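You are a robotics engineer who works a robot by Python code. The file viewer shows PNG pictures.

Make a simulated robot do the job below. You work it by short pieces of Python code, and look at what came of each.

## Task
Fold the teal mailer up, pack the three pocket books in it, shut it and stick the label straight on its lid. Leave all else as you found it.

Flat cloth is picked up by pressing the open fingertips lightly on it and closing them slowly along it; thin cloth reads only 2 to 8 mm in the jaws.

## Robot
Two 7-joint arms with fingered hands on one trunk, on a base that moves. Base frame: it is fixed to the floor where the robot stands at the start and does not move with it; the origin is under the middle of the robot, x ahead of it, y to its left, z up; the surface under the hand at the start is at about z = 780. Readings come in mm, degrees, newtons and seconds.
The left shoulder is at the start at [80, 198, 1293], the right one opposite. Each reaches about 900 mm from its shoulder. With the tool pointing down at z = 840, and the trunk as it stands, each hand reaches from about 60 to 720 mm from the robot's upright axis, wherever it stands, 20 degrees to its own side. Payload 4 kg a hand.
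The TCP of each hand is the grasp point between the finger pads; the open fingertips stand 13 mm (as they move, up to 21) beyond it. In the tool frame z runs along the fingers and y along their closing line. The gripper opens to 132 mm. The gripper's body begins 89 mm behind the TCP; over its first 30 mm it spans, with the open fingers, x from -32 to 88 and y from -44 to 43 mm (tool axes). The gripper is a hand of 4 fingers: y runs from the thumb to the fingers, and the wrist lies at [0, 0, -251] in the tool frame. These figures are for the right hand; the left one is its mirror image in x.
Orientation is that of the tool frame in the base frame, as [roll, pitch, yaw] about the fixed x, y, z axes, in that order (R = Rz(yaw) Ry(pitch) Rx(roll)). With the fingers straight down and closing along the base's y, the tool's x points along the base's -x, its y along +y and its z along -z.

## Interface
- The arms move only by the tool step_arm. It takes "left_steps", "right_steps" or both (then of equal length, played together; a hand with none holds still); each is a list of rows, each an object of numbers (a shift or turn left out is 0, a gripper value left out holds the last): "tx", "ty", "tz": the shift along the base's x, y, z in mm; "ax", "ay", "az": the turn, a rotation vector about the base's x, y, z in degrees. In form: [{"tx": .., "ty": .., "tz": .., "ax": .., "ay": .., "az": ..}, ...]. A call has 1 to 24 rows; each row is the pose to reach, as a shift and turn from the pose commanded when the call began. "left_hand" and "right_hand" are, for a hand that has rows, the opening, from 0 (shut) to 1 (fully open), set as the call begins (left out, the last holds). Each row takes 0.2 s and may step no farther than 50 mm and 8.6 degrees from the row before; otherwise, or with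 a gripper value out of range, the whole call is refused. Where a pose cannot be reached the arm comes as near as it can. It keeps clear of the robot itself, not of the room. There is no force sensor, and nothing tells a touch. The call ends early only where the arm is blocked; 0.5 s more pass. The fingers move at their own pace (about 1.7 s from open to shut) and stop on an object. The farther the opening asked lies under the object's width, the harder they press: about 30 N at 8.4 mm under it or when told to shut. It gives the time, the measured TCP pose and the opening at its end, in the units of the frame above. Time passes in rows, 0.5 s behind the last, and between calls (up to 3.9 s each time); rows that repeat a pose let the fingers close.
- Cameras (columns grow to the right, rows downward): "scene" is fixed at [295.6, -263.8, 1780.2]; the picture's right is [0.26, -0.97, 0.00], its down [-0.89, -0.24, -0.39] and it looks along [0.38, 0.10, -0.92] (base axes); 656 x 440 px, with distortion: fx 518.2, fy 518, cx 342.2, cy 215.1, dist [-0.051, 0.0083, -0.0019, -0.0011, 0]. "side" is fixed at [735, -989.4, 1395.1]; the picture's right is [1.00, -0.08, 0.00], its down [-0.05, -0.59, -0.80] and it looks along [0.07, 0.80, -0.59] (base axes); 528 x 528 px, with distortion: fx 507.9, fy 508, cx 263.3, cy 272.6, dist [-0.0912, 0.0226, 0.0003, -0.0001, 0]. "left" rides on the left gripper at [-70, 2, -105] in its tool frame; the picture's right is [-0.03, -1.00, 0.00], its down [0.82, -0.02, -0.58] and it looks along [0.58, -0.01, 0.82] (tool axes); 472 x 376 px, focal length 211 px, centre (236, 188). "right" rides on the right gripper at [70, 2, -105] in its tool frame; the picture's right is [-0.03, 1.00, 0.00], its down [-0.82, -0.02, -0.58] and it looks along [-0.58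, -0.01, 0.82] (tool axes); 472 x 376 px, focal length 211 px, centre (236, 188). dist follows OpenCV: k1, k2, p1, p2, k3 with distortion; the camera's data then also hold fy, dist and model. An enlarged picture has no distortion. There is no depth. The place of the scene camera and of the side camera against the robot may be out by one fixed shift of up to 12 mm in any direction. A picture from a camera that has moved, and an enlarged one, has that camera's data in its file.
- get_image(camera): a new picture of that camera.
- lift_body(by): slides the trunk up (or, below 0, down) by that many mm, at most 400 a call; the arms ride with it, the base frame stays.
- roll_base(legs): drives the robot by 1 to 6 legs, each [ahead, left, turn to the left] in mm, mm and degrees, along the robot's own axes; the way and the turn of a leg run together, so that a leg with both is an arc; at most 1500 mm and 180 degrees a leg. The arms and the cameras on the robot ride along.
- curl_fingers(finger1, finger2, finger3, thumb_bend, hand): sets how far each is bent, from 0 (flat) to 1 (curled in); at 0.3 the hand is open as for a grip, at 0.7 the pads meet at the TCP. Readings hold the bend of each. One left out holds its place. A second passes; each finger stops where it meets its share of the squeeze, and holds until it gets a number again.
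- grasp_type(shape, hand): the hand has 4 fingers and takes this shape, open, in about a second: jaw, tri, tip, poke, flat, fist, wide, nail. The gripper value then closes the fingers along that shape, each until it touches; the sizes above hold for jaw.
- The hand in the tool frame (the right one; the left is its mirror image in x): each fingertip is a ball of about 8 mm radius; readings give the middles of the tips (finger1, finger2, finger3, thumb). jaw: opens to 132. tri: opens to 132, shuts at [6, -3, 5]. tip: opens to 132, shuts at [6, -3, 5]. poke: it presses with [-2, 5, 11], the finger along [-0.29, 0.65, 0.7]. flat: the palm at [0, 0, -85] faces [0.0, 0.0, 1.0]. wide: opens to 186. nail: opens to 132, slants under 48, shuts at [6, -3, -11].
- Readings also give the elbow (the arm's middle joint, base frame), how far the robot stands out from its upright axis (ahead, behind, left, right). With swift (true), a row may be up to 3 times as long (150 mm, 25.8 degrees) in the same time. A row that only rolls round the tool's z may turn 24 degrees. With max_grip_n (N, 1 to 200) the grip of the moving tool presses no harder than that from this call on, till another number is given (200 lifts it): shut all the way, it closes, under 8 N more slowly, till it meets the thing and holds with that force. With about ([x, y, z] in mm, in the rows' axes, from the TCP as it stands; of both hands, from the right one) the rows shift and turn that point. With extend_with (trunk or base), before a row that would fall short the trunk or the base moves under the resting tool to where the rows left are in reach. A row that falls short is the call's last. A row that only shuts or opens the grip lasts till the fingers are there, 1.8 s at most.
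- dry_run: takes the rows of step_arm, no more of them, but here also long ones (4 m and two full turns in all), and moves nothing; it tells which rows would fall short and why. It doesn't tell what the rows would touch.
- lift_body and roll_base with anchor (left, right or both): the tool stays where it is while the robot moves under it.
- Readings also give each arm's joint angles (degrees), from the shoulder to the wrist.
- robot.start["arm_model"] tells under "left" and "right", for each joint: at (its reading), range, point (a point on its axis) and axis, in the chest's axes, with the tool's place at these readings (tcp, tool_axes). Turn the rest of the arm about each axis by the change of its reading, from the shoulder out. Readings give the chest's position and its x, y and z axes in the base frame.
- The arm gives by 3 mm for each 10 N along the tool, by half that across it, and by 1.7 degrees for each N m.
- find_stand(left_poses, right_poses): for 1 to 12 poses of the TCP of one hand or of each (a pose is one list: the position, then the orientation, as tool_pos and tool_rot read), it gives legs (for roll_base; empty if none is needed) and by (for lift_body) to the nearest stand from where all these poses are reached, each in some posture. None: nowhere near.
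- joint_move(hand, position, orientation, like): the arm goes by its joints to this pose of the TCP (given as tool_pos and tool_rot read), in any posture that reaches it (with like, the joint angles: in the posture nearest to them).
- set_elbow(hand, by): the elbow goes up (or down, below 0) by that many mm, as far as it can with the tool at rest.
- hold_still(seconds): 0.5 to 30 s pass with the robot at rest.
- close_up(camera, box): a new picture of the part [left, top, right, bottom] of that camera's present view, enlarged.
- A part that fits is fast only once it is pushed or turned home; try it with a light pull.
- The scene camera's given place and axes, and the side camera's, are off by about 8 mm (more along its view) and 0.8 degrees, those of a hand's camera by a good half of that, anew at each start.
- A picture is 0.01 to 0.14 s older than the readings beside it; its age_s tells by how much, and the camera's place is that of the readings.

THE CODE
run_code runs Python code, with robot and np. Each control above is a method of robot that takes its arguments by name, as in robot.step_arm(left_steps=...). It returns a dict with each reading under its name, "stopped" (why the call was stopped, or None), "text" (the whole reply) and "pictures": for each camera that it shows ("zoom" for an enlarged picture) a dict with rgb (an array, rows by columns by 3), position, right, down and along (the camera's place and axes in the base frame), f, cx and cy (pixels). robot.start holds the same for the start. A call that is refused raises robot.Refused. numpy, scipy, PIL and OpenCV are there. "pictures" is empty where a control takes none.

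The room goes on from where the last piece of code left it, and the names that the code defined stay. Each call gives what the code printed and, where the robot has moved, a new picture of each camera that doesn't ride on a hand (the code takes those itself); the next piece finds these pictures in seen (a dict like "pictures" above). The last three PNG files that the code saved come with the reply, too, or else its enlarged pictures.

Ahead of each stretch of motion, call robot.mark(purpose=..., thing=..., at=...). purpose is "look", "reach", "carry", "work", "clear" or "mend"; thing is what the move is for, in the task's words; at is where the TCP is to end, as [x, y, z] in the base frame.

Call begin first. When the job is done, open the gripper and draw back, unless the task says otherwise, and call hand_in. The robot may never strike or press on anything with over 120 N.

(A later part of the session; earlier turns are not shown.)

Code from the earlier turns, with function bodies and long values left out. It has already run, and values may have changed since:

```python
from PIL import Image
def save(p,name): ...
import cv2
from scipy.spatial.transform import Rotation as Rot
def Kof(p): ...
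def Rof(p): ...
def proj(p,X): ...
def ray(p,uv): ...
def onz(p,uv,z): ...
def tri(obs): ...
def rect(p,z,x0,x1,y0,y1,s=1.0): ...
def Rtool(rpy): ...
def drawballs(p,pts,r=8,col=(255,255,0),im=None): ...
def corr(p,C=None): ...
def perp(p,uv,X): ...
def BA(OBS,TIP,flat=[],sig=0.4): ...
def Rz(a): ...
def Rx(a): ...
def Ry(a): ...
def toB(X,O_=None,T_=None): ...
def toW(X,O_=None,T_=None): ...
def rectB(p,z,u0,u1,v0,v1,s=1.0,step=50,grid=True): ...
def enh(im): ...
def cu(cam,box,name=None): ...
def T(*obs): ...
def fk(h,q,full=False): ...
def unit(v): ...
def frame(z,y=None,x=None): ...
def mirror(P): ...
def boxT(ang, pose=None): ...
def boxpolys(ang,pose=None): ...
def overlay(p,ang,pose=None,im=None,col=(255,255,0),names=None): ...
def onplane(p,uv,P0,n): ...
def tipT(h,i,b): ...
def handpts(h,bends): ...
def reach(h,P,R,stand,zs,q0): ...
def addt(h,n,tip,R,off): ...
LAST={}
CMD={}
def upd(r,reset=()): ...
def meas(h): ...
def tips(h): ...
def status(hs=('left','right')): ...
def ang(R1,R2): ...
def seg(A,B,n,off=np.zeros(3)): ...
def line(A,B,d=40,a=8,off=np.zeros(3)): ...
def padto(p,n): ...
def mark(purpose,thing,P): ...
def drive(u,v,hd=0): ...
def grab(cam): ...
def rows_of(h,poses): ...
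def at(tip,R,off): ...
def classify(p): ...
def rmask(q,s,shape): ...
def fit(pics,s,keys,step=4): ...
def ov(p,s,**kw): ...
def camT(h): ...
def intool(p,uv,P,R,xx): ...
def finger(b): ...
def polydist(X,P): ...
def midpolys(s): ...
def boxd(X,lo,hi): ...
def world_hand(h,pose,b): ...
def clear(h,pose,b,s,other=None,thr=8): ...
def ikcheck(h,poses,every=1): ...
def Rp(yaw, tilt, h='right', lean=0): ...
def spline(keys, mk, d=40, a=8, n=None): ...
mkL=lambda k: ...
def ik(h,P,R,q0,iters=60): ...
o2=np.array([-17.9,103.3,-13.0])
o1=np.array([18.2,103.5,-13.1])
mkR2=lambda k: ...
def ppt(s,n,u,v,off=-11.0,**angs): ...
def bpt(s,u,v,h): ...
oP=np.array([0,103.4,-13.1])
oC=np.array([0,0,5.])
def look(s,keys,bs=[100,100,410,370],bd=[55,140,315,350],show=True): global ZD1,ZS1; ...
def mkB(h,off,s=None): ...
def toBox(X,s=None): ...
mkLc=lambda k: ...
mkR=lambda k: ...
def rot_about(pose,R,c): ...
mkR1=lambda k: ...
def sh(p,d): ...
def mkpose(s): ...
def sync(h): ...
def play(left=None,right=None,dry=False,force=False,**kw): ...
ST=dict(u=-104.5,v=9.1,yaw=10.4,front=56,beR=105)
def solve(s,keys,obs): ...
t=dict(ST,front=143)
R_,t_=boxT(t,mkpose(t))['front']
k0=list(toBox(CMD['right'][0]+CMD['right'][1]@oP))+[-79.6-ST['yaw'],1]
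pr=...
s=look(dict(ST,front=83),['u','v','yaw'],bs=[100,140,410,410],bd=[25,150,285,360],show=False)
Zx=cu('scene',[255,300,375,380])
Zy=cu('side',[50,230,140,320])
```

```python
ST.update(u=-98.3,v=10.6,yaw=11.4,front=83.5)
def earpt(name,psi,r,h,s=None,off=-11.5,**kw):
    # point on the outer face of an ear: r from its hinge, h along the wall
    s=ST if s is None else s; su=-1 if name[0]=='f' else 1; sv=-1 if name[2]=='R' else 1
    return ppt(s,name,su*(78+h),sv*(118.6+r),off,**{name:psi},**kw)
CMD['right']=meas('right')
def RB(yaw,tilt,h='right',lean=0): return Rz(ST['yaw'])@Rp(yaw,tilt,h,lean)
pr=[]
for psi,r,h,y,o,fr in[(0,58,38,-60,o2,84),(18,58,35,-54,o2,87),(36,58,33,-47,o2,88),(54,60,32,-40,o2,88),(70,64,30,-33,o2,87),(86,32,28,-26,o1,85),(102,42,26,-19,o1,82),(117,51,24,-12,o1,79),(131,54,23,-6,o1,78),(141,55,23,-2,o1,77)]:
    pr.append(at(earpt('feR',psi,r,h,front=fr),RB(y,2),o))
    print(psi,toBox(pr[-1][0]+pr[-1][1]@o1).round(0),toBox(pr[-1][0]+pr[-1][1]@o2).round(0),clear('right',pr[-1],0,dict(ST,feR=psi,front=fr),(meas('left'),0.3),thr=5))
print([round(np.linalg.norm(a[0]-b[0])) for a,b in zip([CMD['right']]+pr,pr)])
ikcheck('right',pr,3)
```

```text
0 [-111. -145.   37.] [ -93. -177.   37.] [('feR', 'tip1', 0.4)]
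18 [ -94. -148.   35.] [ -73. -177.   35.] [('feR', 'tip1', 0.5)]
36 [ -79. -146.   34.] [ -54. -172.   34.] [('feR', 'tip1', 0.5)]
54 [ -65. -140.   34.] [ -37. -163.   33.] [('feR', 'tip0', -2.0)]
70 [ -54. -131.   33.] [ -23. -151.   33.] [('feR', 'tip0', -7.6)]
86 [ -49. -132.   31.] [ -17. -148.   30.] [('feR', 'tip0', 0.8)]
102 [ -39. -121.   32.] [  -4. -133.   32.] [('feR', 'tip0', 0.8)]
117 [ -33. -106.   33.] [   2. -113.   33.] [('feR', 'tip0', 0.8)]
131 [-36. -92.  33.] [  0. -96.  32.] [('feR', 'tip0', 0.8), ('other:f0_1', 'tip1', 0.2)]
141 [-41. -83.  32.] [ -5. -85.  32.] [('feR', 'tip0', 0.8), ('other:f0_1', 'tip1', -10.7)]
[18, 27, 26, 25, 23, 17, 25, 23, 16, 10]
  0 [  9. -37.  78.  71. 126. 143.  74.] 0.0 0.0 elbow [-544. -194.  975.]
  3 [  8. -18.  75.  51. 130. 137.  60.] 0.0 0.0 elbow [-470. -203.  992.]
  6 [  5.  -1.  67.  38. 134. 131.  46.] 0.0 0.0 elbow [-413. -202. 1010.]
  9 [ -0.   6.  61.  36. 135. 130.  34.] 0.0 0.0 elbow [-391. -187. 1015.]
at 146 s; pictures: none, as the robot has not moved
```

```python
pr=[]
for psi,r,h,y,o,fr in[(0,58,38,-60,o2,84),(18,58,35,-54,o2,87),(36,60,33,-47,o2,88),(54,63,32,-40,o2,88),(74,33,30,-32,o1,87),(92,40,28,-24,o1,85),(107,48,26,-16,o1,82),(120,53,24,-8,o1,79),(132,54,23,0,o1,78),(141,55,23,7,o1,77)]:
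    pr.append(at(earpt('feR',psi,r,h,front=fr),RB(y,2),o))
mark('work','right front ear of the teal mailer',pr[-1][0])
play(right=pr); upd(robot.hold_still(seconds=12)); status()
s=look(dict(ST,front=78,feR=140),None,bs=[190,240,400,400],bd=[40,190,190,340])
```

```text
left P [-82.4  32.1 795.1] err [ 2.1 -2.2 10.1] roterr [ 0.  -0.2  0.2] gap 131.1 bend [0.3, 0.3, 0.3, 0.3] 
  q [-19.3, 24.5, 25.6, 59.1, 126.1, 139.8, 66.2] 
  tips [[-86.1, -43.2, 789.7], [-51.7, -37.5, 791.1], [-77.8, 107.7, 790.2], [-113.6, 101.9, 789.4]]
right P [ -70.9 -170.2  798.5] err [ 1.1  0.7 -0. ] roterr [ 0.1 -0.2 -0.1] gap 189.8 bend [0.0, 0.0, 0.0, 0.01] 
  q [-1.1, 11.6, 54.9, 36.9, 134.6, 130.6, 25.8] 
  tips [[-120.7, -76.6, 817.9], [-86.0, -65.9, 815.6], [-21.8, -262.4, 808.2], [-57.1, -270.2, 804.6]]
t 160.9 chest [-656.7    8.3 1212.6]
at 161 s; pictures: scene, side, a.png, b.png
```

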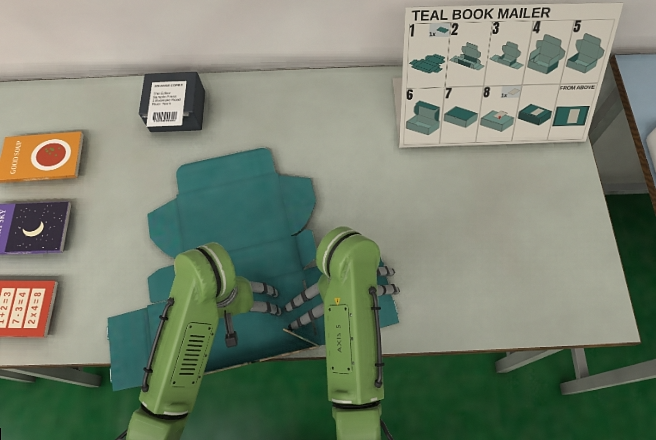

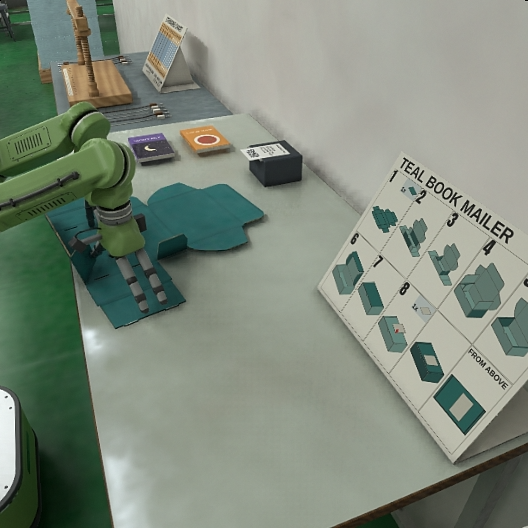

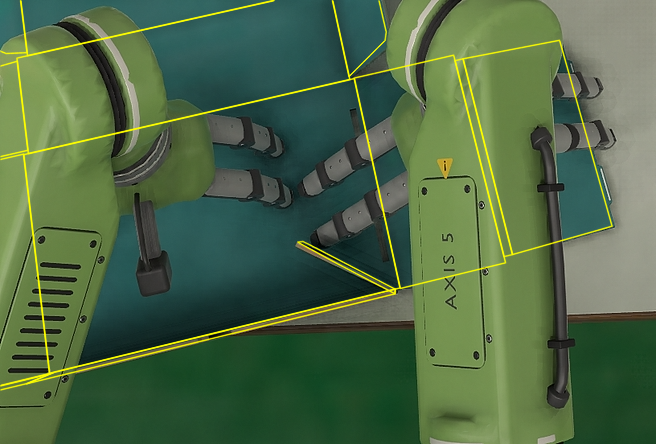

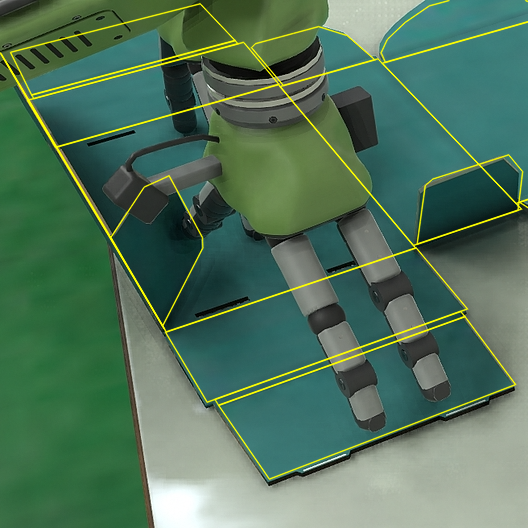

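```python
CMD['right']=meas('right')
k0=list(toBox(CMD['right'][0]+CMD['right'][1]@o1))+[7,2,0]
pr=spline([k0,[-22,-118,40,4,2,-2],[-8,-135,75,0,1,-7],[12,-100,125,-3,0,-14]],mkB('right',o1),d=35)
for p in pr: print(p[0].round(0),clear('right',p,0,dict(ST,feR=82),(meas('left'),0.3),thr=6))
mark('reach','right back ear of the teal mailer',pr[-1][0]+[80,0,0])
play(right=pr)
upd(robot.grasp_type(shape='tip',hand='right')); print(LAST['right_fingertips'],LAST['right_finger_gap'])
r=upd(robot.roll_base(legs=[[80,0,0]],anchor='left')); print(r['text'].split('time_s')[0])
CMD['left']=sync('left'); CMD['right']=meas('right'); status()
ST=look(dict(ST,front=83,feR=80),['u','v','yaw'],bs=[100,140,410,410],bd=[25,150,285,360])
R2=grab('right'); Image.fromarray(cv2.resize(ov(R2,ST),None,fx=2,fy=2)).save('c.png')
```

```text
[ -56. -196.  803.] [('feR', 'f0_1', -8.9)]
[ -45. -215.  823.] [('feR', 'tip0', -9.2)]
[ -38. -220.  852.] []
[ -33. -207.  879.] []
[ -31. -184.  900.] []
[[17.8, 73.7, 4.6], [-17.5, 74.3, 5.1], [-17.7, -75.2, 5.4], [18.2, -73.9, 5.0]] 131.9

left P [-82.1  32.  795. ] err [-0.8 -1.   1.2] roterr [ 0.1  0.5 -0.3] gap 131.0 bend [0.3, 0.3, 0.3, 0.31] 
  q [-22.7, 4.3, 39.5, 71.2, 115.8, 152.8, 59.1] 
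  tips [[-86.0, -43.3, 789.9], [-51.3, -37.7, 790.1], [-77.4, 107.6, 789.8], [-113.8, 101.9, 790.2]]
right P [  50.7 -181.6  899.2] err [0. 0. 0.] roterr [0. 0. 0.] gap 131.9 bend [0.3, 0.3, 0.3, 0.3] 
  q [0.4, 10.1, 61.5, 47.2, 133.8, 132.4, 33.3] 
  tips [[23.7, -111.2, 890.5], [57.8, -105.9, 899.1], [79.7, -252.0, 898.0], [46.3, -257.1, 889.2]]
t 166.0 chest [-576.1    8.7 1214. ]
{'u': -98.49, 'v': 9.92, 'yaw': 11.52, 'front': 83, 'beR': 63, 'feR': 80}
at 166 s; pictures: scene, side, a.png, b.png, c.png
```

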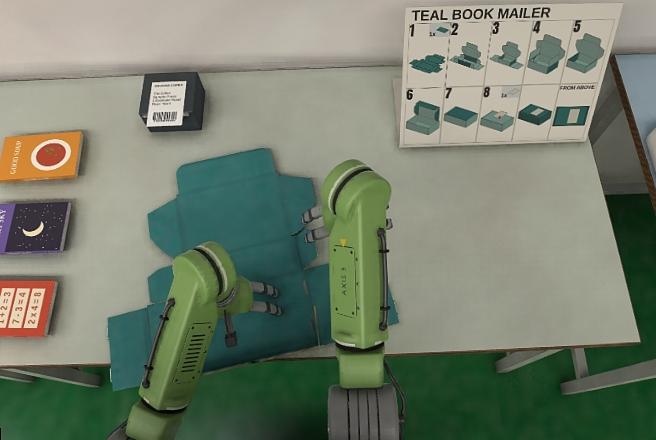

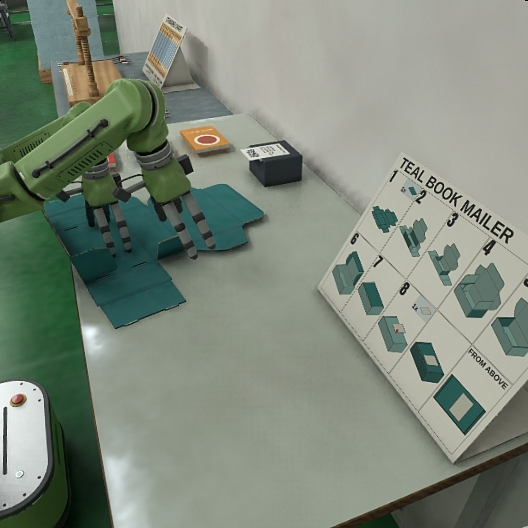

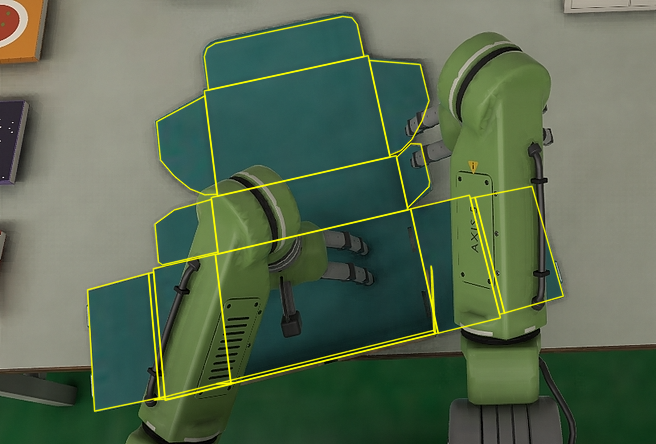

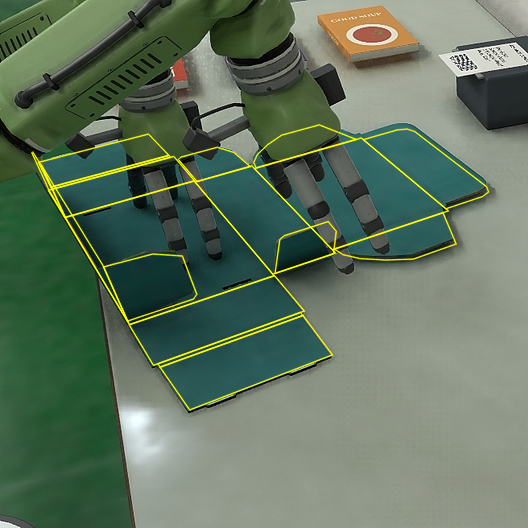

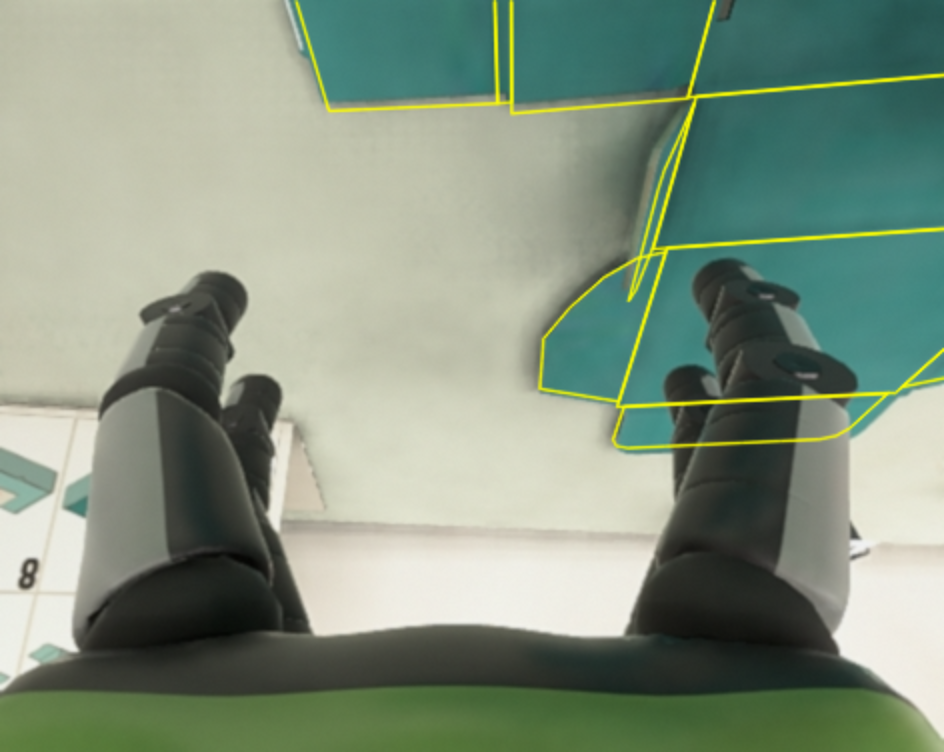

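```python
ST.update(feR=90,back=1.5)
c0=CMD['left'][0]+CMD['left'][1]@oC; c1=bpt(ST,4,36,8)
pl=[mkLc([c0[0],c0[1],797,10.8,0]),mkLc([(c0[0]+c1[0])/2,(c0[1]+c1[1])/2,800,11.2,0]),mkLc([c1[0],c1[1],797,11.5,0]),mkLc([c1[0],c1[1],787,11.5,0]),mkLc([c1[0],c1[1],779.5,11.5,0])]
oT=np.array([6,-3,5.]); RE=RB(0,0,lean=-15)
def earP(th): return ppt(ST,'beR',78+50,-118.6-52,-1.5,beR=90,back=th)
g=earP(1.5); print(toBox(g))
pr=[at(g+Rz(11.5)@np.array(d),R_,oT) for d,R_ in[([-2,-52,64],RB(-2,0,lean=-14.5)),([-3,-28,60],RE),([-3,-10,50],RE),([-2,-6,32],RE),([-1,-5,14],RE),([0,-3,0],RE)]]
ikcheck('right',pr,3)
mark('reach','right back ear of the teal mailer',pr[-1][0])
play(left=pl,right=pr,right_hand=0.58); status(); print(LAST['right_fingertips'], toBox(tips('right')))
R2=grab('right'); Image.fromarray(cv2.resize(ov(R2,ST),None,fx=2,fy=2)).save('c.png')
```

```text
[ 126.62 -120.1    53.29]
  0 [ -6.  14.  61.  42. 135. 129.  40.] 0.0 0.0 elbow [-287. -168. 1042.]
  3 [-11.  14.  50.  53. 135. 128.  44.] 0.0 0.0 elbow [-294. -151. 1010.]
  5 [-11.  19.  32.  66. 135. 128.  44.] 0.0 0.0 elbow [-293. -149.  978.]
Traceback (most recent call last):
  File "code72", line 11, in <module>
    play(left=pl,right=pr,right_hand=0.58); status(); print(LAST['right_fingertips'], toBox(tips('right')))
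    ~~~~^^^^^^^^^^^^^^^^^^^^^^^^^^^^^^^^^^
  File "code55", line 22, in play
    r=robot.step_arm(**{h+'_steps':rows_of(h,p[a:b]) for h,p in ps.items()},**kw)
Refused: row 1 steps farther than a row can; nothing moved
at 166 s; pictures: scene, side
```

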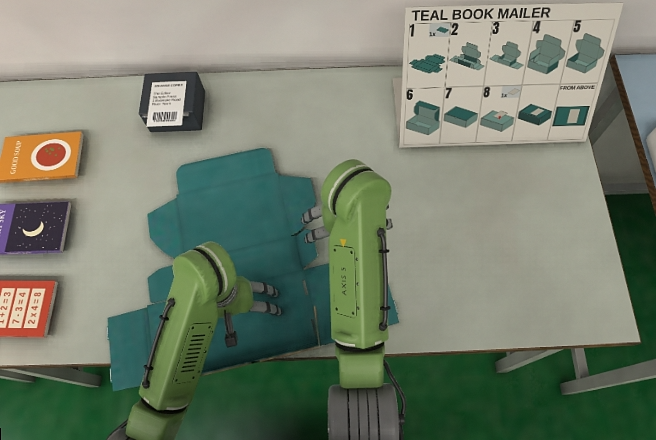

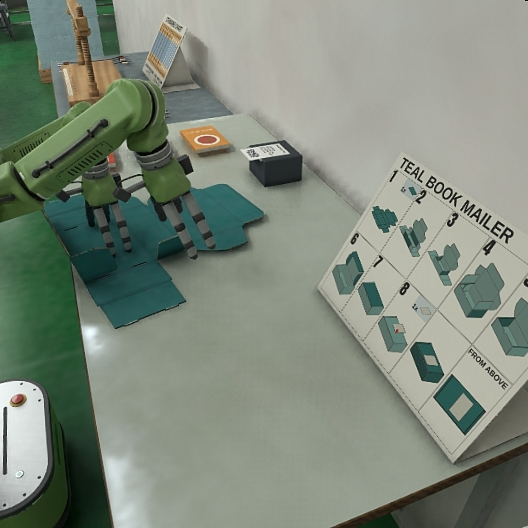

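```python
_play=play
def play(left=None,right=None,**kw):
    ps={h:list(p) for h,p in(('left',left),('right',right)) if p}
    n=max(len(p) for p in ps.values()); ps={h:[CMD[h]]+padto(p,n) for h,p in ps.items()}; out={h:[] for h in ps}
    for i in range(n):
        m=max(int(np.ceil(max(np.linalg.norm(p[i][0]-p[i+1][0])/48,ang(p[i][1],p[i+1][1])/8.3,1e-6))) for p in ps.values())
        for h,p in ps.items(): out[h]+=seg(p[i],p[i+1],m)
    return _play(**out,**kw)
play(left=pl,right=pr,right_hand=0.58); status(); print(LAST['right_fingertips'], toBox(tips('right')))
R2=grab('right'); Image.fromarray(cv2.resize(ov(R2,dict(ST,beR=63)),None,fx=2,fy=2)).save('c.png')
```

```text
left P [-101.2   45.3  794. ] err [ 0.5 -0.7  9.5] roterr [-0.1 -0.1 -0.6] gap 131.4 bend [0.3, 0.29, 0.29, 0.3] 
  q [-22.2, -3.1, 47.2, 70.6, 115.9, 152.8, 59.1] 
  tips [[-104.6, -30.0, 788.8], [-69.9, -25.0, 789.0], [-97.5, 123.0, 788.5], [-133.4, 115.0, 789.3]]
right P [ 52.2 -83.7 844.3] err [-1.7 -2.1  1.6] roterr [-0.2 -0.1 -0.1] gap 76.2 bend [0.47, 0.47, 0.47, 0.47] 
  q [-11.0, 11.6, 50.0, 51.3, 138.4, 121.1, 47.9] 
  tips [[26.5, -41.7, 834.8], [60.5, -34.8, 844.3], [79.1, -124.7, 843.6], [45.3, -132.3, 834.6]]
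t 168.1 chest [-576.3    9.5 1212.8]
[[18.8, 46.3, 4.6], [-17.2, 46.3, 4.5], [-17.4, -45.5, 5.6], [18.4, -46.2, 5.2]] [[ 112.12  -75.55   51.81]
 [ 146.85  -75.57   61.28]
 [ 147.18 -167.38   60.58]
 [ 112.51 -168.05   51.64]]
at 168 s; pictures: scene, side, c.png
```

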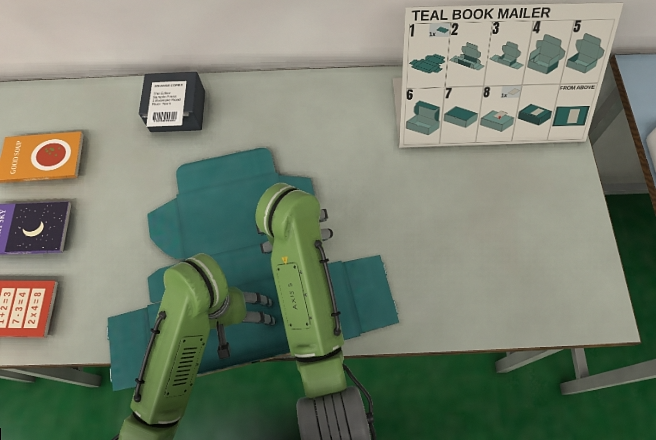

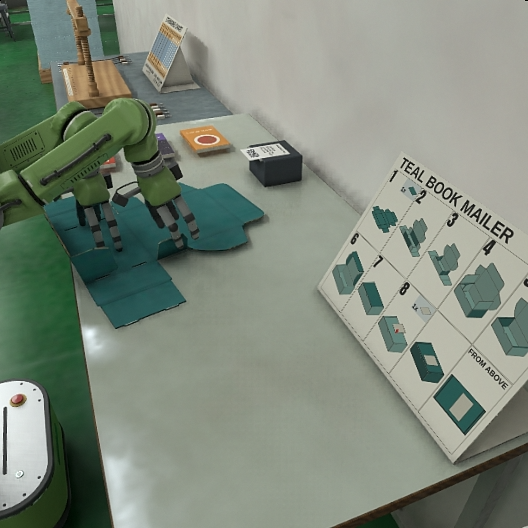

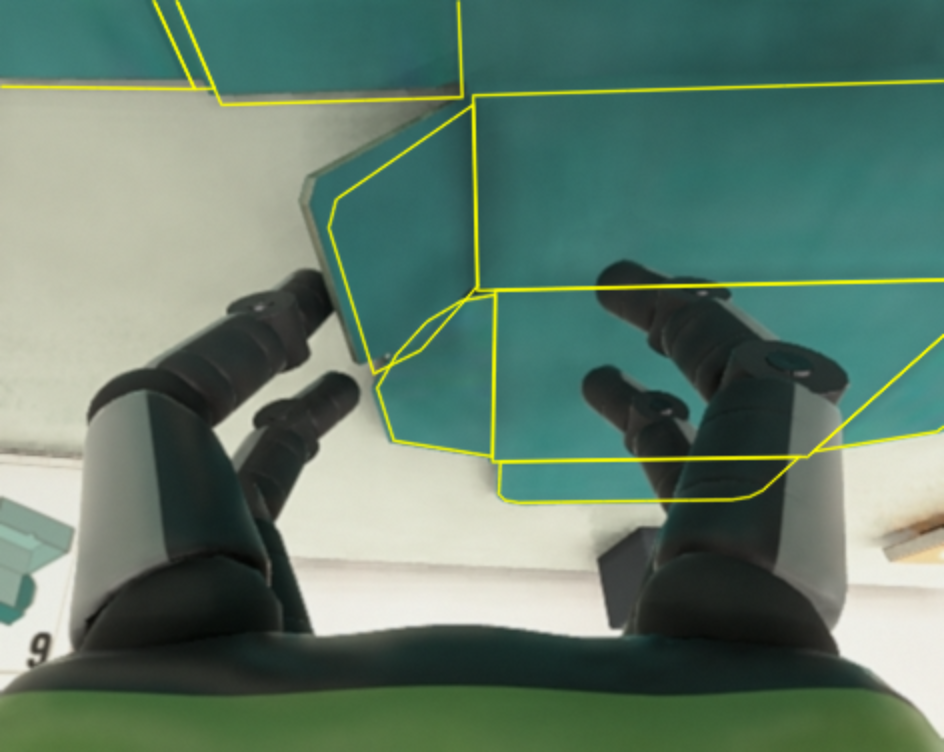

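```python
oF=np.array([18.3,0,5.]); CMD['right']=meas('right')
p=at(earP(1.5),RE,oF)
mark('reach','right back ear of the teal mailer',p[0])
play(right=[p])
r=upd(robot.curl_fingers(finger1=0.85,thumb_bend=0.85,hand='right')); status(('right',)); print(LAST['right_fingertips'],toBox(tips('right')))
Zw=cu('right',[136,70,336,230]); Image.fromarray(ov(Zw,dict(ST,beR=90))).save('c.png')
```

```text
right P [ 65.9 -77.5 844.5] err [ 0.3  1.7 -1.4] roterr [ 0.4 -0.1 -0. ] gap 0.0 bend [0.63, 0.47, 0.47, 0.81] 
  q [-10.9, 15.4, 47.4, 49.1, 140.0, 119.4, 49.0] 
  tips [[45.5, -60.1, 837.1], [74.1, -28.6, 845.0], [92.8, -118.4, 843.4], [44.9, -72.1, 845.3]]
t 170.1 chest [-576.1    9.5 1212.8]
[[17.9, 21.0, 2.9], [-17.2, 46.3, 4.5], [-17.4, -45.5, 5.6], [18.6, 9.4, -5.8]] [[ 127.13  -97.4    54.15]
 [ 161.43  -72.18   61.98]
 [ 161.85 -163.97   60.35]
 [ 124.16 -109.06   62.28]]
at 170 s; pictures: scene, side, c.png
```

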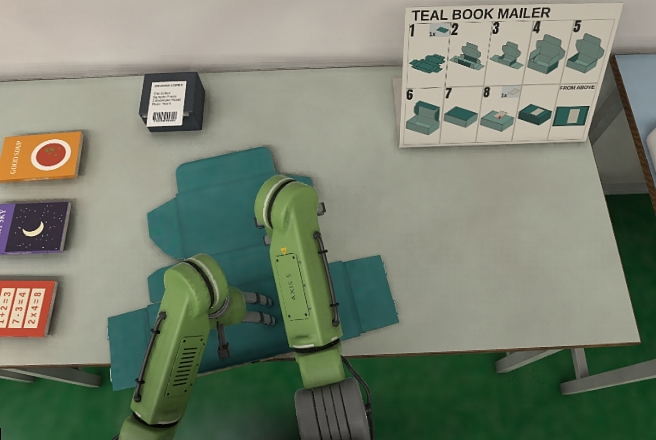

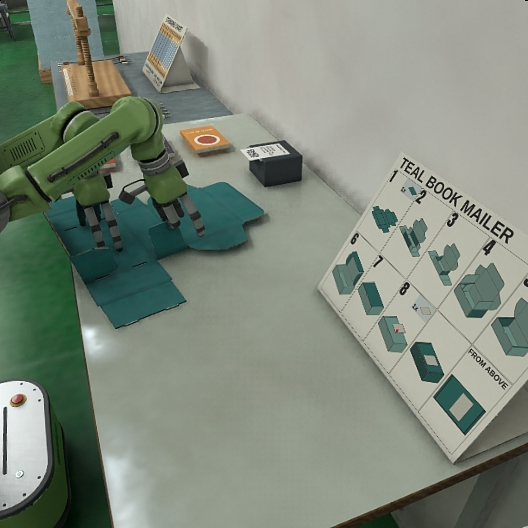

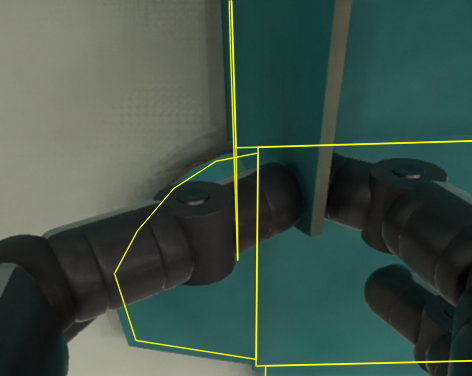

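```python
upd(robot.hold_still(seconds=1)); status(('right',)); print(LAST['right_fingertips'],toBox(tips('right')))
Zw=cu('right',[176,90,376,250]); Image.fromarray(drawballs(corr(Zw),toW(tips('right')),im=ov(Zw,dict(ST,beR=103),names=['beR']))).save('c.png')
```

```text
right P [ 66.1 -77.5 844.5] err [ 0.5  1.7 -1.4] roterr [ 0.4 -0.1 -0. ] gap 0.0 bend [0.63, 0.47, 0.47, 0.81] 
  q [-10.9, 15.4, 47.4, 49.1, 140.0, 119.4, 49.0] 
  tips [[45.7, -60.2, 837.1], [74.3, -28.6, 845.0], [93.0, -118.5, 843.4], [45.1, -72.2, 845.3]]
t 171.1 chest [-576.1    9.4 1212.8]
[[17.9, 21.0, 2.9], [-17.2, 46.3, 4.5], [-17.4, -45.5, 5.6], [18.6, 9.4, -5.8]] [[ 127.3   -97.5    54.15]
 [ 161.61  -72.27   61.98]
 [ 162.03 -164.07   60.35]
 [ 124.34 -109.15   62.28]]
at 171 s; pictures: scene, side, c.png
```

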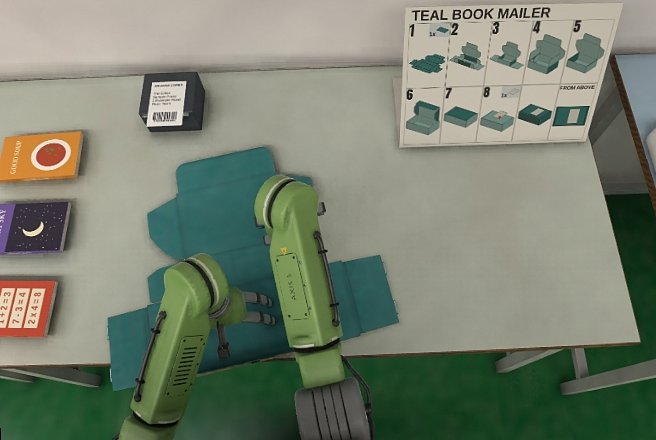

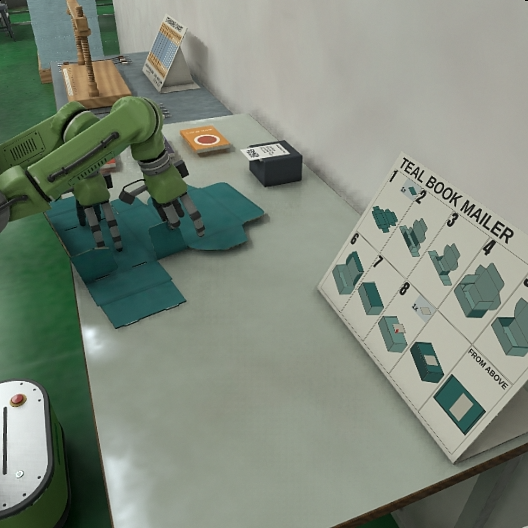

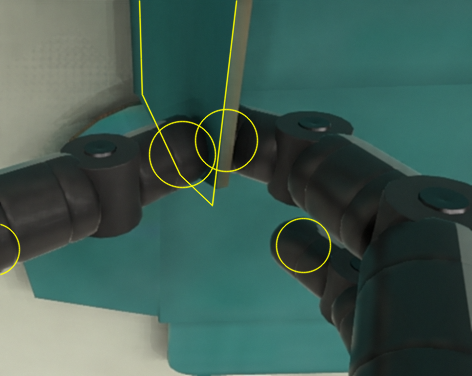

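```python
CMD['right']=meas('right')
oG=np.array([18.2,15.2,-1.5]); g0=toBox(CMD['right'][0]+CMD['right'][1]@oG); print(g0)
rho=np.hypot(g0[0]-78,g0[2]+1.5); a0=np.degrees(np.arctan2(g0[2]+1.5,g0[0]-78))-1.5
def earpose(th):
    a=np.radians(a0+th); v=g0[1]+(-114-g0[1])*min(1,th/60)
    return at(bpt(ST,78+rho*np.cos(a),v,rho*np.sin(a)-1.5),RB(0,0,lean=-15-10*th/86),oG)
pr=[earpose(th) for th in(6,13,21,29,37,45)]
mark('work','back wall of the teal mailer',earpose(86)[0])
play(right=pr); status(); print(LAST['right_fingertips'])
s=look(dict(ST,back=42,beR=97),['u','v','yaw','back','lid'],bs=[100,100,410,410],bd=[25,60,285,360])
Zw=cu('right',[136,70,376,270]); Image.fromarray(drawballs(corr(Zw),toW(tips('right')),im=ov(Zw,s,names=['beR']))).save('c.png')
```

```text
[ 125.85 -103.33   58.28]
left P [-100.    43.2  794.5] err [ 1.7 -2.8 10. ] roterr [ 0.1  0.  -0.7] gap 131.5 bend [0.3, 0.3, 0.3, 0.3] 
  q [-22.4, -3.1, 47.5, 70.3, 115.5, 153.1, 58.7] 
  tips [[-104.1, -33.9, 788.1], [-68.6, -26.2, 787.9], [-96.2, 118.5, 789.0], [-130.0, 111.5, 788.3]]
right P [ 16.5 -96.5 865.7] err [ 2.4 -0.3  3. ] roterr [ 0.  -0.2 -0.1] gap 0.0 bend [0.63, 0.47, 0.47, 0.81] 
  q [-10.0, -2.8, 58.0, 64.8, 137.4, 123.7, 45.6] 
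  tips [[-3.3, -77.8, 855.9], [24.8, -47.6, 867.5], [43.4, -137.5, 866.5], [-4.4, -91.1, 864.7]]
t 172.8 chest [-576.1    9.3 1212.8]
[[18.2, 22.3, 3.7], [-17.2, 46.3, 4.5], [-17.4, -45.5, 5.6], [18.6, 9.4, -5.8]]
{'u': -100.57, 'v': 8.44, 'yaw': 11.1, 'front': 83, 'beR': 97, 'feR': 90, 'back': 42.76, 'lid': -1.18}
at 173 s; pictures: scene, side, a.png, b.png, c.png
```

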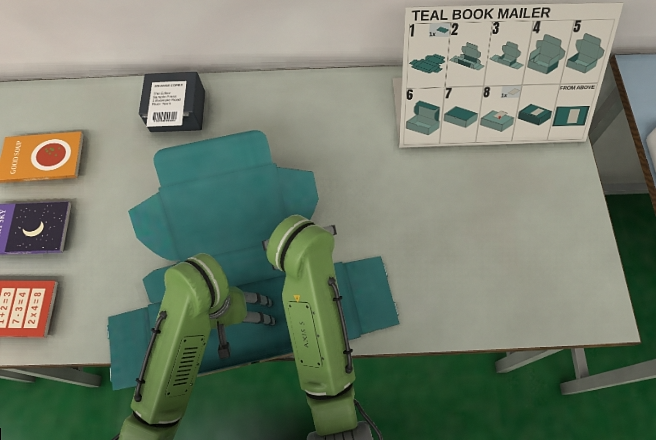

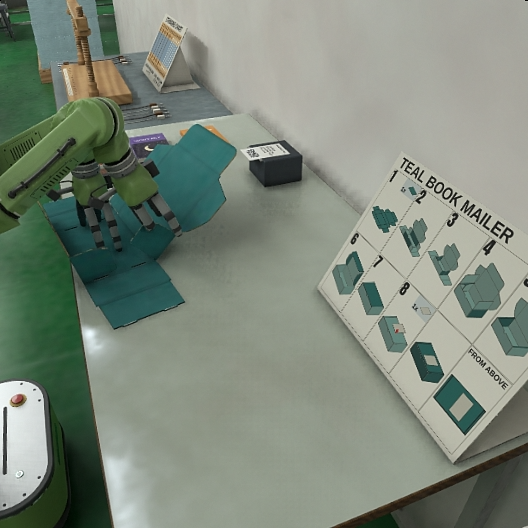

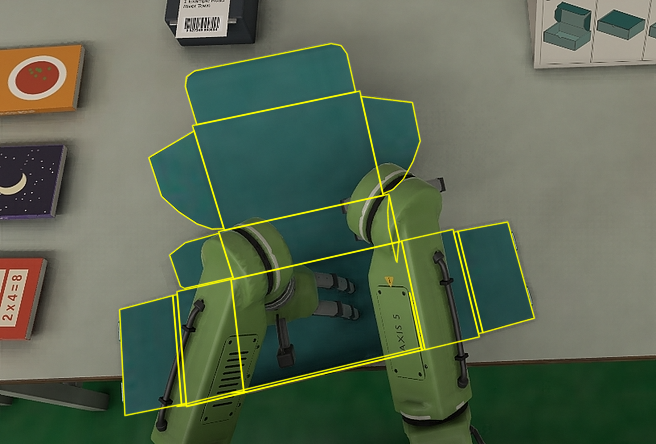

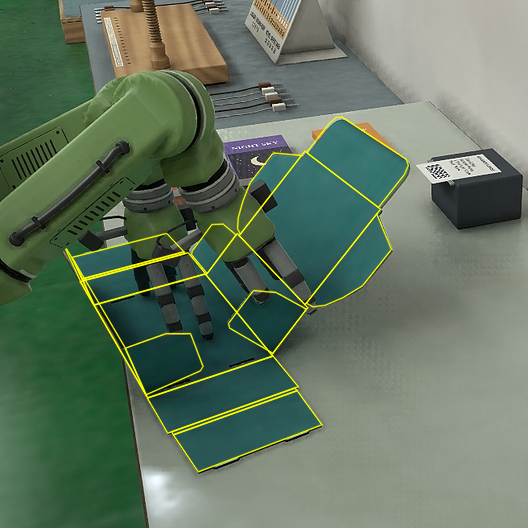

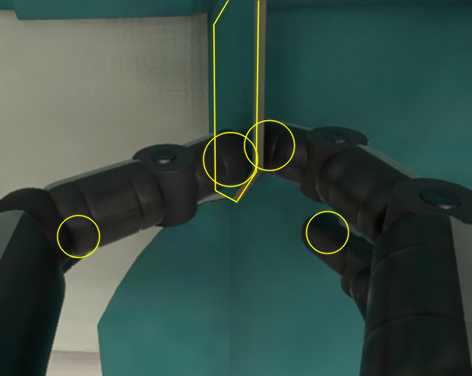

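```python
ST.update(u=-99.8,v=8.8,yaw=11.2)
pr=[earpose(th) for th in(53,62,71,79,85,88)]
print(clear('right',pr[-1],[0.63,0.47,0.47,0.8],dict(ST,back=88,beR=93),(meas('left'),0.3),thr=10),clear('left',meas('left'),0.3,dict(ST,back=88,beR=93),thr=20))
play(right=pr); upd(robot.hold_still(seconds=12)); status(); print(LAST['right_fingertips'])
s=look(dict(ST,back=86,beR=93),['u','v','yaw','back','lid'],bs=[100,140,410,410],bd=[25,30,305,340])
Zw=cu('right',[136,70,376,270]); Image.fromarray(drawballs(corr(Zw),toW(tips('right')),im=ov(Zw,s,names=['beR']))).save('c.png')
```

```text
[('beR', 'tip0', -2.0)] [('table', 'tip0', 1.4), ('base', 'tip0', -1.6), ('outL', 'tip3', 6.8)]
left P [-101.1   43.5  794.7] err [ 0.7 -2.5 10.2] roterr [-0.   0.1 -0.5] gap 130.5 bend [0.3, 0.3, 0.3, 0.3] 
  q [-22.2, -2.8, 47.2, 70.2, 115.9, 152.9, 59.0] 
  tips [[-105.2, -32.6, 790.2], [-68.9, -25.9, 789.6], [-98.2, 119.3, 790.0], [-132.8, 112.6, 789.6]]
right P [ -36.4 -110.9  844.9] err [ 0.7 -0.4  5.6] roterr [ 0.2 -0.1 -0. ] gap 0.0 bend [0.62, 0.47, 0.47, 0.81] 
  q [-9.2, -19.1, 58.0, 82.0, 141.5, 117.6, 48.8] 
  tips [[-55.3, -91.8, 833.8], [-28.2, -62.1, 848.4], [-9.8, -152.0, 847.2], [-58.1, -104.4, 842.8]]
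t 186.4 chest [-576.5    9.6 1213. ]
[[18.2, 22.3, 3.7], [-17.2, 46.3, 4.5], [-17.4, -45.5, 5.6], [19.0, 10.6, -6.7]]
{'u': -100.62, 'v': 8.62, 'yaw': 11.04, 'front': 83, 'beR': 93, 'feR': 90, 'back': 86.17, 'lid': -3.26}
at 186 s; pictures: scene, side, a.png, b.png, c.png
```

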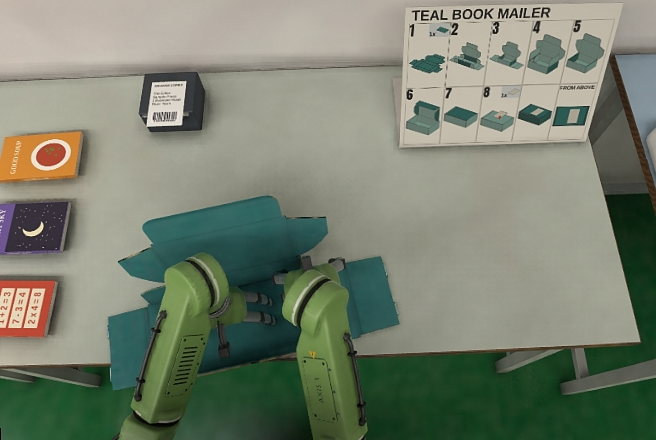

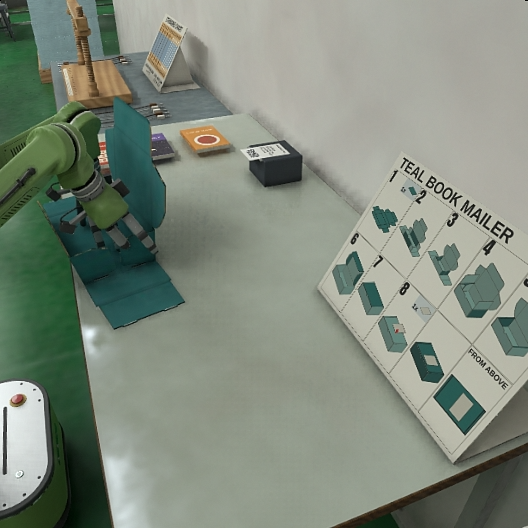

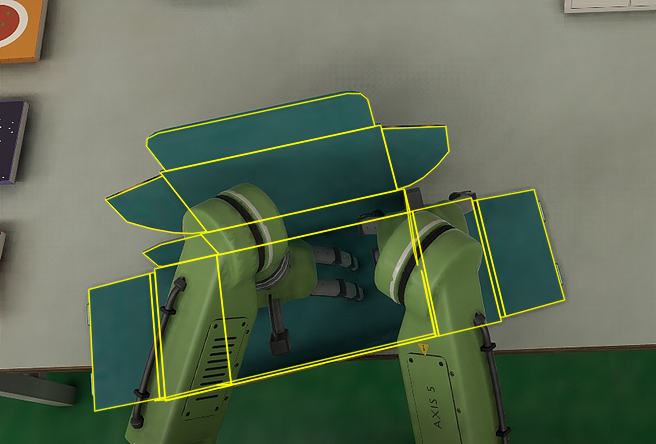

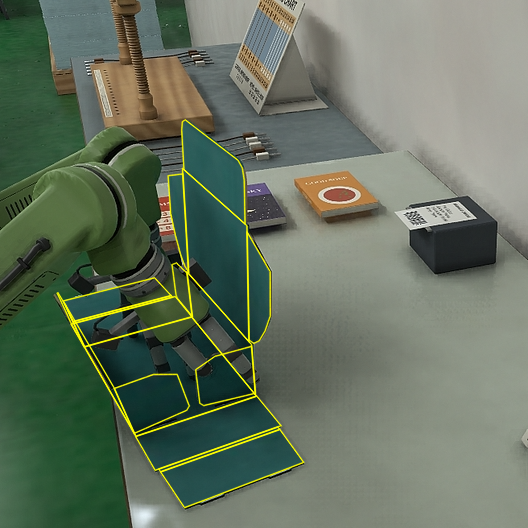

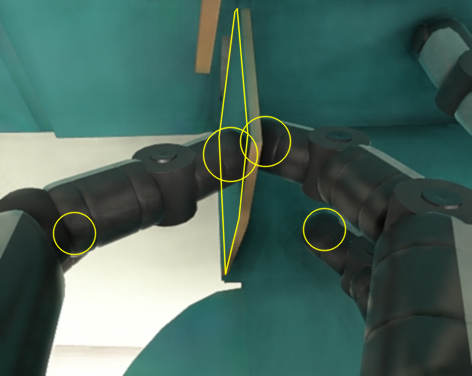

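```python
ST.update(u=-100.6,v=8.6,yaw=11.05,back=86,lid=-3,beR=93)
Tt=boxT(ST,mkpose(ST)); Rw,tw=Tt['back']; hp=Rw@np.array([78,-118.6,0])+tw; hax=Rw@np.array([1.,0,0])
Re,te=Tt['beR']; print('tips in ear coords',((tips('right')-te)@Re).round(1))
gC=CMD['right'][0]+CMD['right'][1]@oG
def rpose(lean,dpsi):
    p=at(gC,RB(0,0,lean=lean),oG); return rot_about(p,Rot.from_rotvec(-np.radians(dpsi)*hax).as_matrix(),hp)
pr=[rpose(-25+13*f,22*f) for f in(0.2,0.45,0.7,0.9,1)]
s2=dict(ST,beR=115); Re2,te2=boxT(s2,mkpose(s2))['beR']
act=sh(pr[-1],meas('right')[0]-CMD['right'][0])
print(((act[0]+np.array(LAST['right_fingertips'])@act[1].T-te2)@Re2).round(1))
for b in([0.62,0.47,0.47,0.81],[0.62,0.62,0.78,0.81]):
    print(clear('right',act,b,s2,(meas('left'),0.3),thr=10), clear('right',act,b,dict(s2,back=92),thr=6))
ikcheck('right',pr,2)
```

```text
tips in ear coords [[ 125.  -175.3    8.4]
 [ 141.8 -145.4   34. ]
 [ 140.6 -139.7  -57.6]
 [ 133.6 -180.5   -3.7]]
[[ 124.5 -176.3    8.4]
 [ 133.5 -143.3   34.1]
 [ 132.5 -138.   -57.5]
 [ 134.3 -179.3   -3.5]]
[('back', 'f1_1', -1.2), ('lid', 'f1_1', -1.2), ('beR', 'tip0', -0.7), ('other:wrist', 'wrist', -5.9)] [('back', 'f1_1', -8.9), ('lid', 'f1_1', -9.0), ('beR', 'tip3', -2.2)]
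[('back', 'f1_1', 4.4), ('lid', 'f1_1', 5.1), ('beR', 'tip0', -0.7), ('other:wrist', 'wrist', -5.9)] [('back', 'f1_1', -3.0), ('lid', 'f1_1', -2.7), ('beR', 'tip3', -2.2)]
  0 [-11. -11.  46.  88. 133. 126.  49.] 0.0 0.0 elbow [-403. -170.  933.]
  2 [-14. -15.  67.  64. 129. 126.  62.] 0.0 0.0 elbow [-390. -161.  976.]
  4 [-15. -12.  71.  54. 127. 129.  67.] 0.0 0.0 elbow [-376. -155.  993.]
at 186 s; pictures: none, as the robot has not moved
```

```python
import inspect
print(ST)
status()
print(CMD)
```

```text
{'u': -100.6, 'v': 8.6, 'yaw': 11.05, 'front': 83, 'beR': 93, 'feR': 90, 'back': 86, 'lid': -3}
left P [-101.1   43.5  794.7] err [ 0.7 -2.5 10.2] roterr [-0.   0.1 -0.5] gap 130.5 bend [0.3, 0.3, 0.3, 0.3] 
  q [-22.2, -2.8, 47.2, 70.2, 115.9, 152.9, 59.0] 
  tips [[-105.2, -32.6, 790.2], [-68.9, -25.9, 789.6], [-98.2, 119.3, 790.0], [-132.8, 112.6, 789.6]]
right P [ -36.4 -110.9  844.9] err [ 0.7 -0.4  5.6] roterr [ 0.2 -0.1 -0. ] gap 0.0 bend [0.62, 0.47, 0.47, 0.81] 
  q [-9.2, -19.1, 58.0, 82.0, 141.5, 117.6, 48.8] 
  tips [[-55.3, -91.8, 833.8], [-28.2, -62.1, 848.4], [-9.8, -152.0, 847.2], [-58.1, -104.4, 842.8]]
t 186.4 chest [-576.5    9.6 1213. ]
{'left': (array([-101.76,   45.99,  784.5 ]), array([[ 0.98,  0.2 ,  0.  ],
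       [ 0.2 , -0.98,  0.  ],
       [ 0.  ,  0.  , -1.  ]])), 'right': (array([ -37.08, -110.49,  839.32]), array([[-0.89, -0.19,  0.42],
       [-0.18,  0.98,  0.08],
       [-0.43, -0.  , -0.9 ]]))}
at 186 s; pictures: none, as the robot has not moved
```

```python
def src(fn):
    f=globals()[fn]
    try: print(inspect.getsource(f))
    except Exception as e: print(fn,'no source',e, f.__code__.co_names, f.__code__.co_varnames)
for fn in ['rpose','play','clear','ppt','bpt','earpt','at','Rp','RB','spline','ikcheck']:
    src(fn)
cu('scene',[100,100,410,370],'a.png'); cu('side',[55,140,315,350],'b.png')
```

```text
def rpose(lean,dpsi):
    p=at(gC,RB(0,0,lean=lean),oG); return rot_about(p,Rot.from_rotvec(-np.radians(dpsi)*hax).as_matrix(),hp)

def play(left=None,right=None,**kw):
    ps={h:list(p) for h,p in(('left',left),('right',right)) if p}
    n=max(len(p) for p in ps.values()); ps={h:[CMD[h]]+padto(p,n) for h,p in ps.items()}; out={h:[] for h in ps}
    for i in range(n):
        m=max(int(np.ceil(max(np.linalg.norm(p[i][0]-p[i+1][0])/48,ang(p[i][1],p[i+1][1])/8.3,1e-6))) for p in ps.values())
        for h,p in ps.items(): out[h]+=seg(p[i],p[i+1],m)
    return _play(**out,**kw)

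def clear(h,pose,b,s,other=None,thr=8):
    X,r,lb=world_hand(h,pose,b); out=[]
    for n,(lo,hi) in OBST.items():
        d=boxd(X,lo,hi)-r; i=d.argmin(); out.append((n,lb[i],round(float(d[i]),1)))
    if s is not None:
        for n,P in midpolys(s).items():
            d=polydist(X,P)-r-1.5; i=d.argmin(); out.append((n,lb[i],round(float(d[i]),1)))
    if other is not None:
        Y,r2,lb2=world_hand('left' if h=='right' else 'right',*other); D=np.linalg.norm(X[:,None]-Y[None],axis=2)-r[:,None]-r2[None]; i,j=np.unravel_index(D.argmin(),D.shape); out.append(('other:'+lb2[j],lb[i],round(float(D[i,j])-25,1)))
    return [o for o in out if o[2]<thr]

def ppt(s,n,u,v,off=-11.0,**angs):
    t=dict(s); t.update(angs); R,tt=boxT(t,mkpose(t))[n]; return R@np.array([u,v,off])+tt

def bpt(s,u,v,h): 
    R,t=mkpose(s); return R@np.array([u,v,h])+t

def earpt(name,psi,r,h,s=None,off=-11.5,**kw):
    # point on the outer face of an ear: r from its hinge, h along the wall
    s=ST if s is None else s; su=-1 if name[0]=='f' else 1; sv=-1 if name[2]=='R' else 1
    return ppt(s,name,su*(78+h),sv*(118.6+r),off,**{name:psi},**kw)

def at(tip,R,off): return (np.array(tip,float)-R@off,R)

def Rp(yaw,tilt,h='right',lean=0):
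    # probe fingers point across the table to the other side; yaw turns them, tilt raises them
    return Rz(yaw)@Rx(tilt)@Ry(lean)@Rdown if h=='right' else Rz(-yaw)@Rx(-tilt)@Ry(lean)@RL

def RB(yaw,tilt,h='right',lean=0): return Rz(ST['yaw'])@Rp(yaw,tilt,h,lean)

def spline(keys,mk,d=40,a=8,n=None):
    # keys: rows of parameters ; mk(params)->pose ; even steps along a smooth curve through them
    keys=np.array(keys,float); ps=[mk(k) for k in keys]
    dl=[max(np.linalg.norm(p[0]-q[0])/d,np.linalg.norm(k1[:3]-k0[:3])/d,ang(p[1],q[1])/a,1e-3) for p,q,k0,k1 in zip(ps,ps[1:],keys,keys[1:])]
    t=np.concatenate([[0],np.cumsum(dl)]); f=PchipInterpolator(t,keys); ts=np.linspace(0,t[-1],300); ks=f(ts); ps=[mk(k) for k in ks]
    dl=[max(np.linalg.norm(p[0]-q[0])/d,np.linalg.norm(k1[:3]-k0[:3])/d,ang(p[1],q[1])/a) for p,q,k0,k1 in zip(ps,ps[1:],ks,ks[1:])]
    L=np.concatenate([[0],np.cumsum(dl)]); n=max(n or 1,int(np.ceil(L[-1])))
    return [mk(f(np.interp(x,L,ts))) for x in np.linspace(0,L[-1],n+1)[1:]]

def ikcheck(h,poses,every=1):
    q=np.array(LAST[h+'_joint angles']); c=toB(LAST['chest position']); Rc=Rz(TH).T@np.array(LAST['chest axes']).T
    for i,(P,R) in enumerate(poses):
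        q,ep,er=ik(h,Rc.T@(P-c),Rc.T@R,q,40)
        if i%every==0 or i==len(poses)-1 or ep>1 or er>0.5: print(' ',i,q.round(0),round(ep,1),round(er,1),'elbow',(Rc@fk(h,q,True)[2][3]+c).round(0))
at 186 s; pictures: a.png, b.png
```

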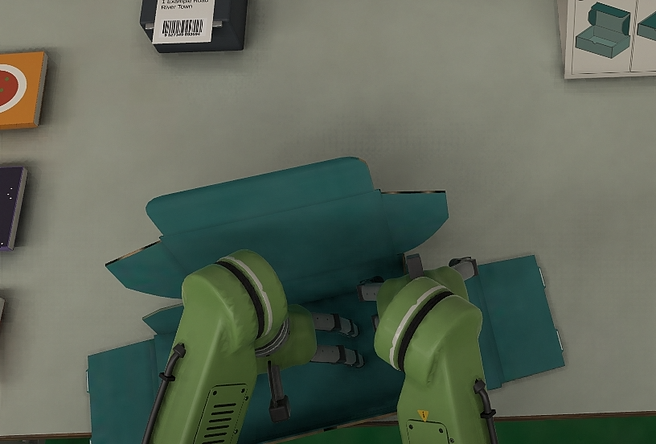

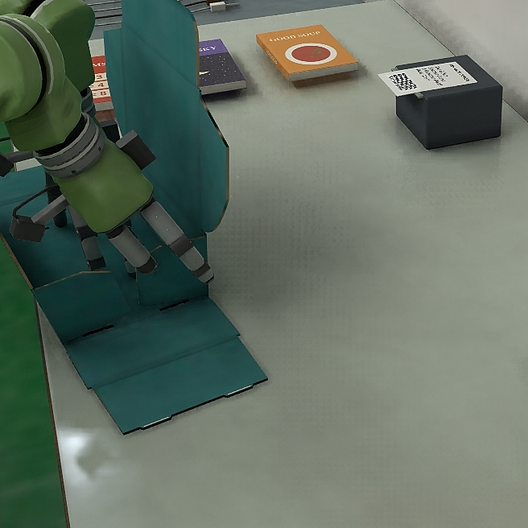

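```python
from PIL import Image
ims=[robot.get_image(camera=c)['pictures'][c]['rgb'] for c in ('scene','side','left','right')]
Image.fromarray(ims[0]).save('a.png'); Image.fromarray(ims[1]).save('b.png')
Image.fromarray(np.hstack([ims[2],ims[3]])).resize((1416,564)).save('c.png')
```

```text
at 186 s; pictures: a.png, b.png, c.png
```

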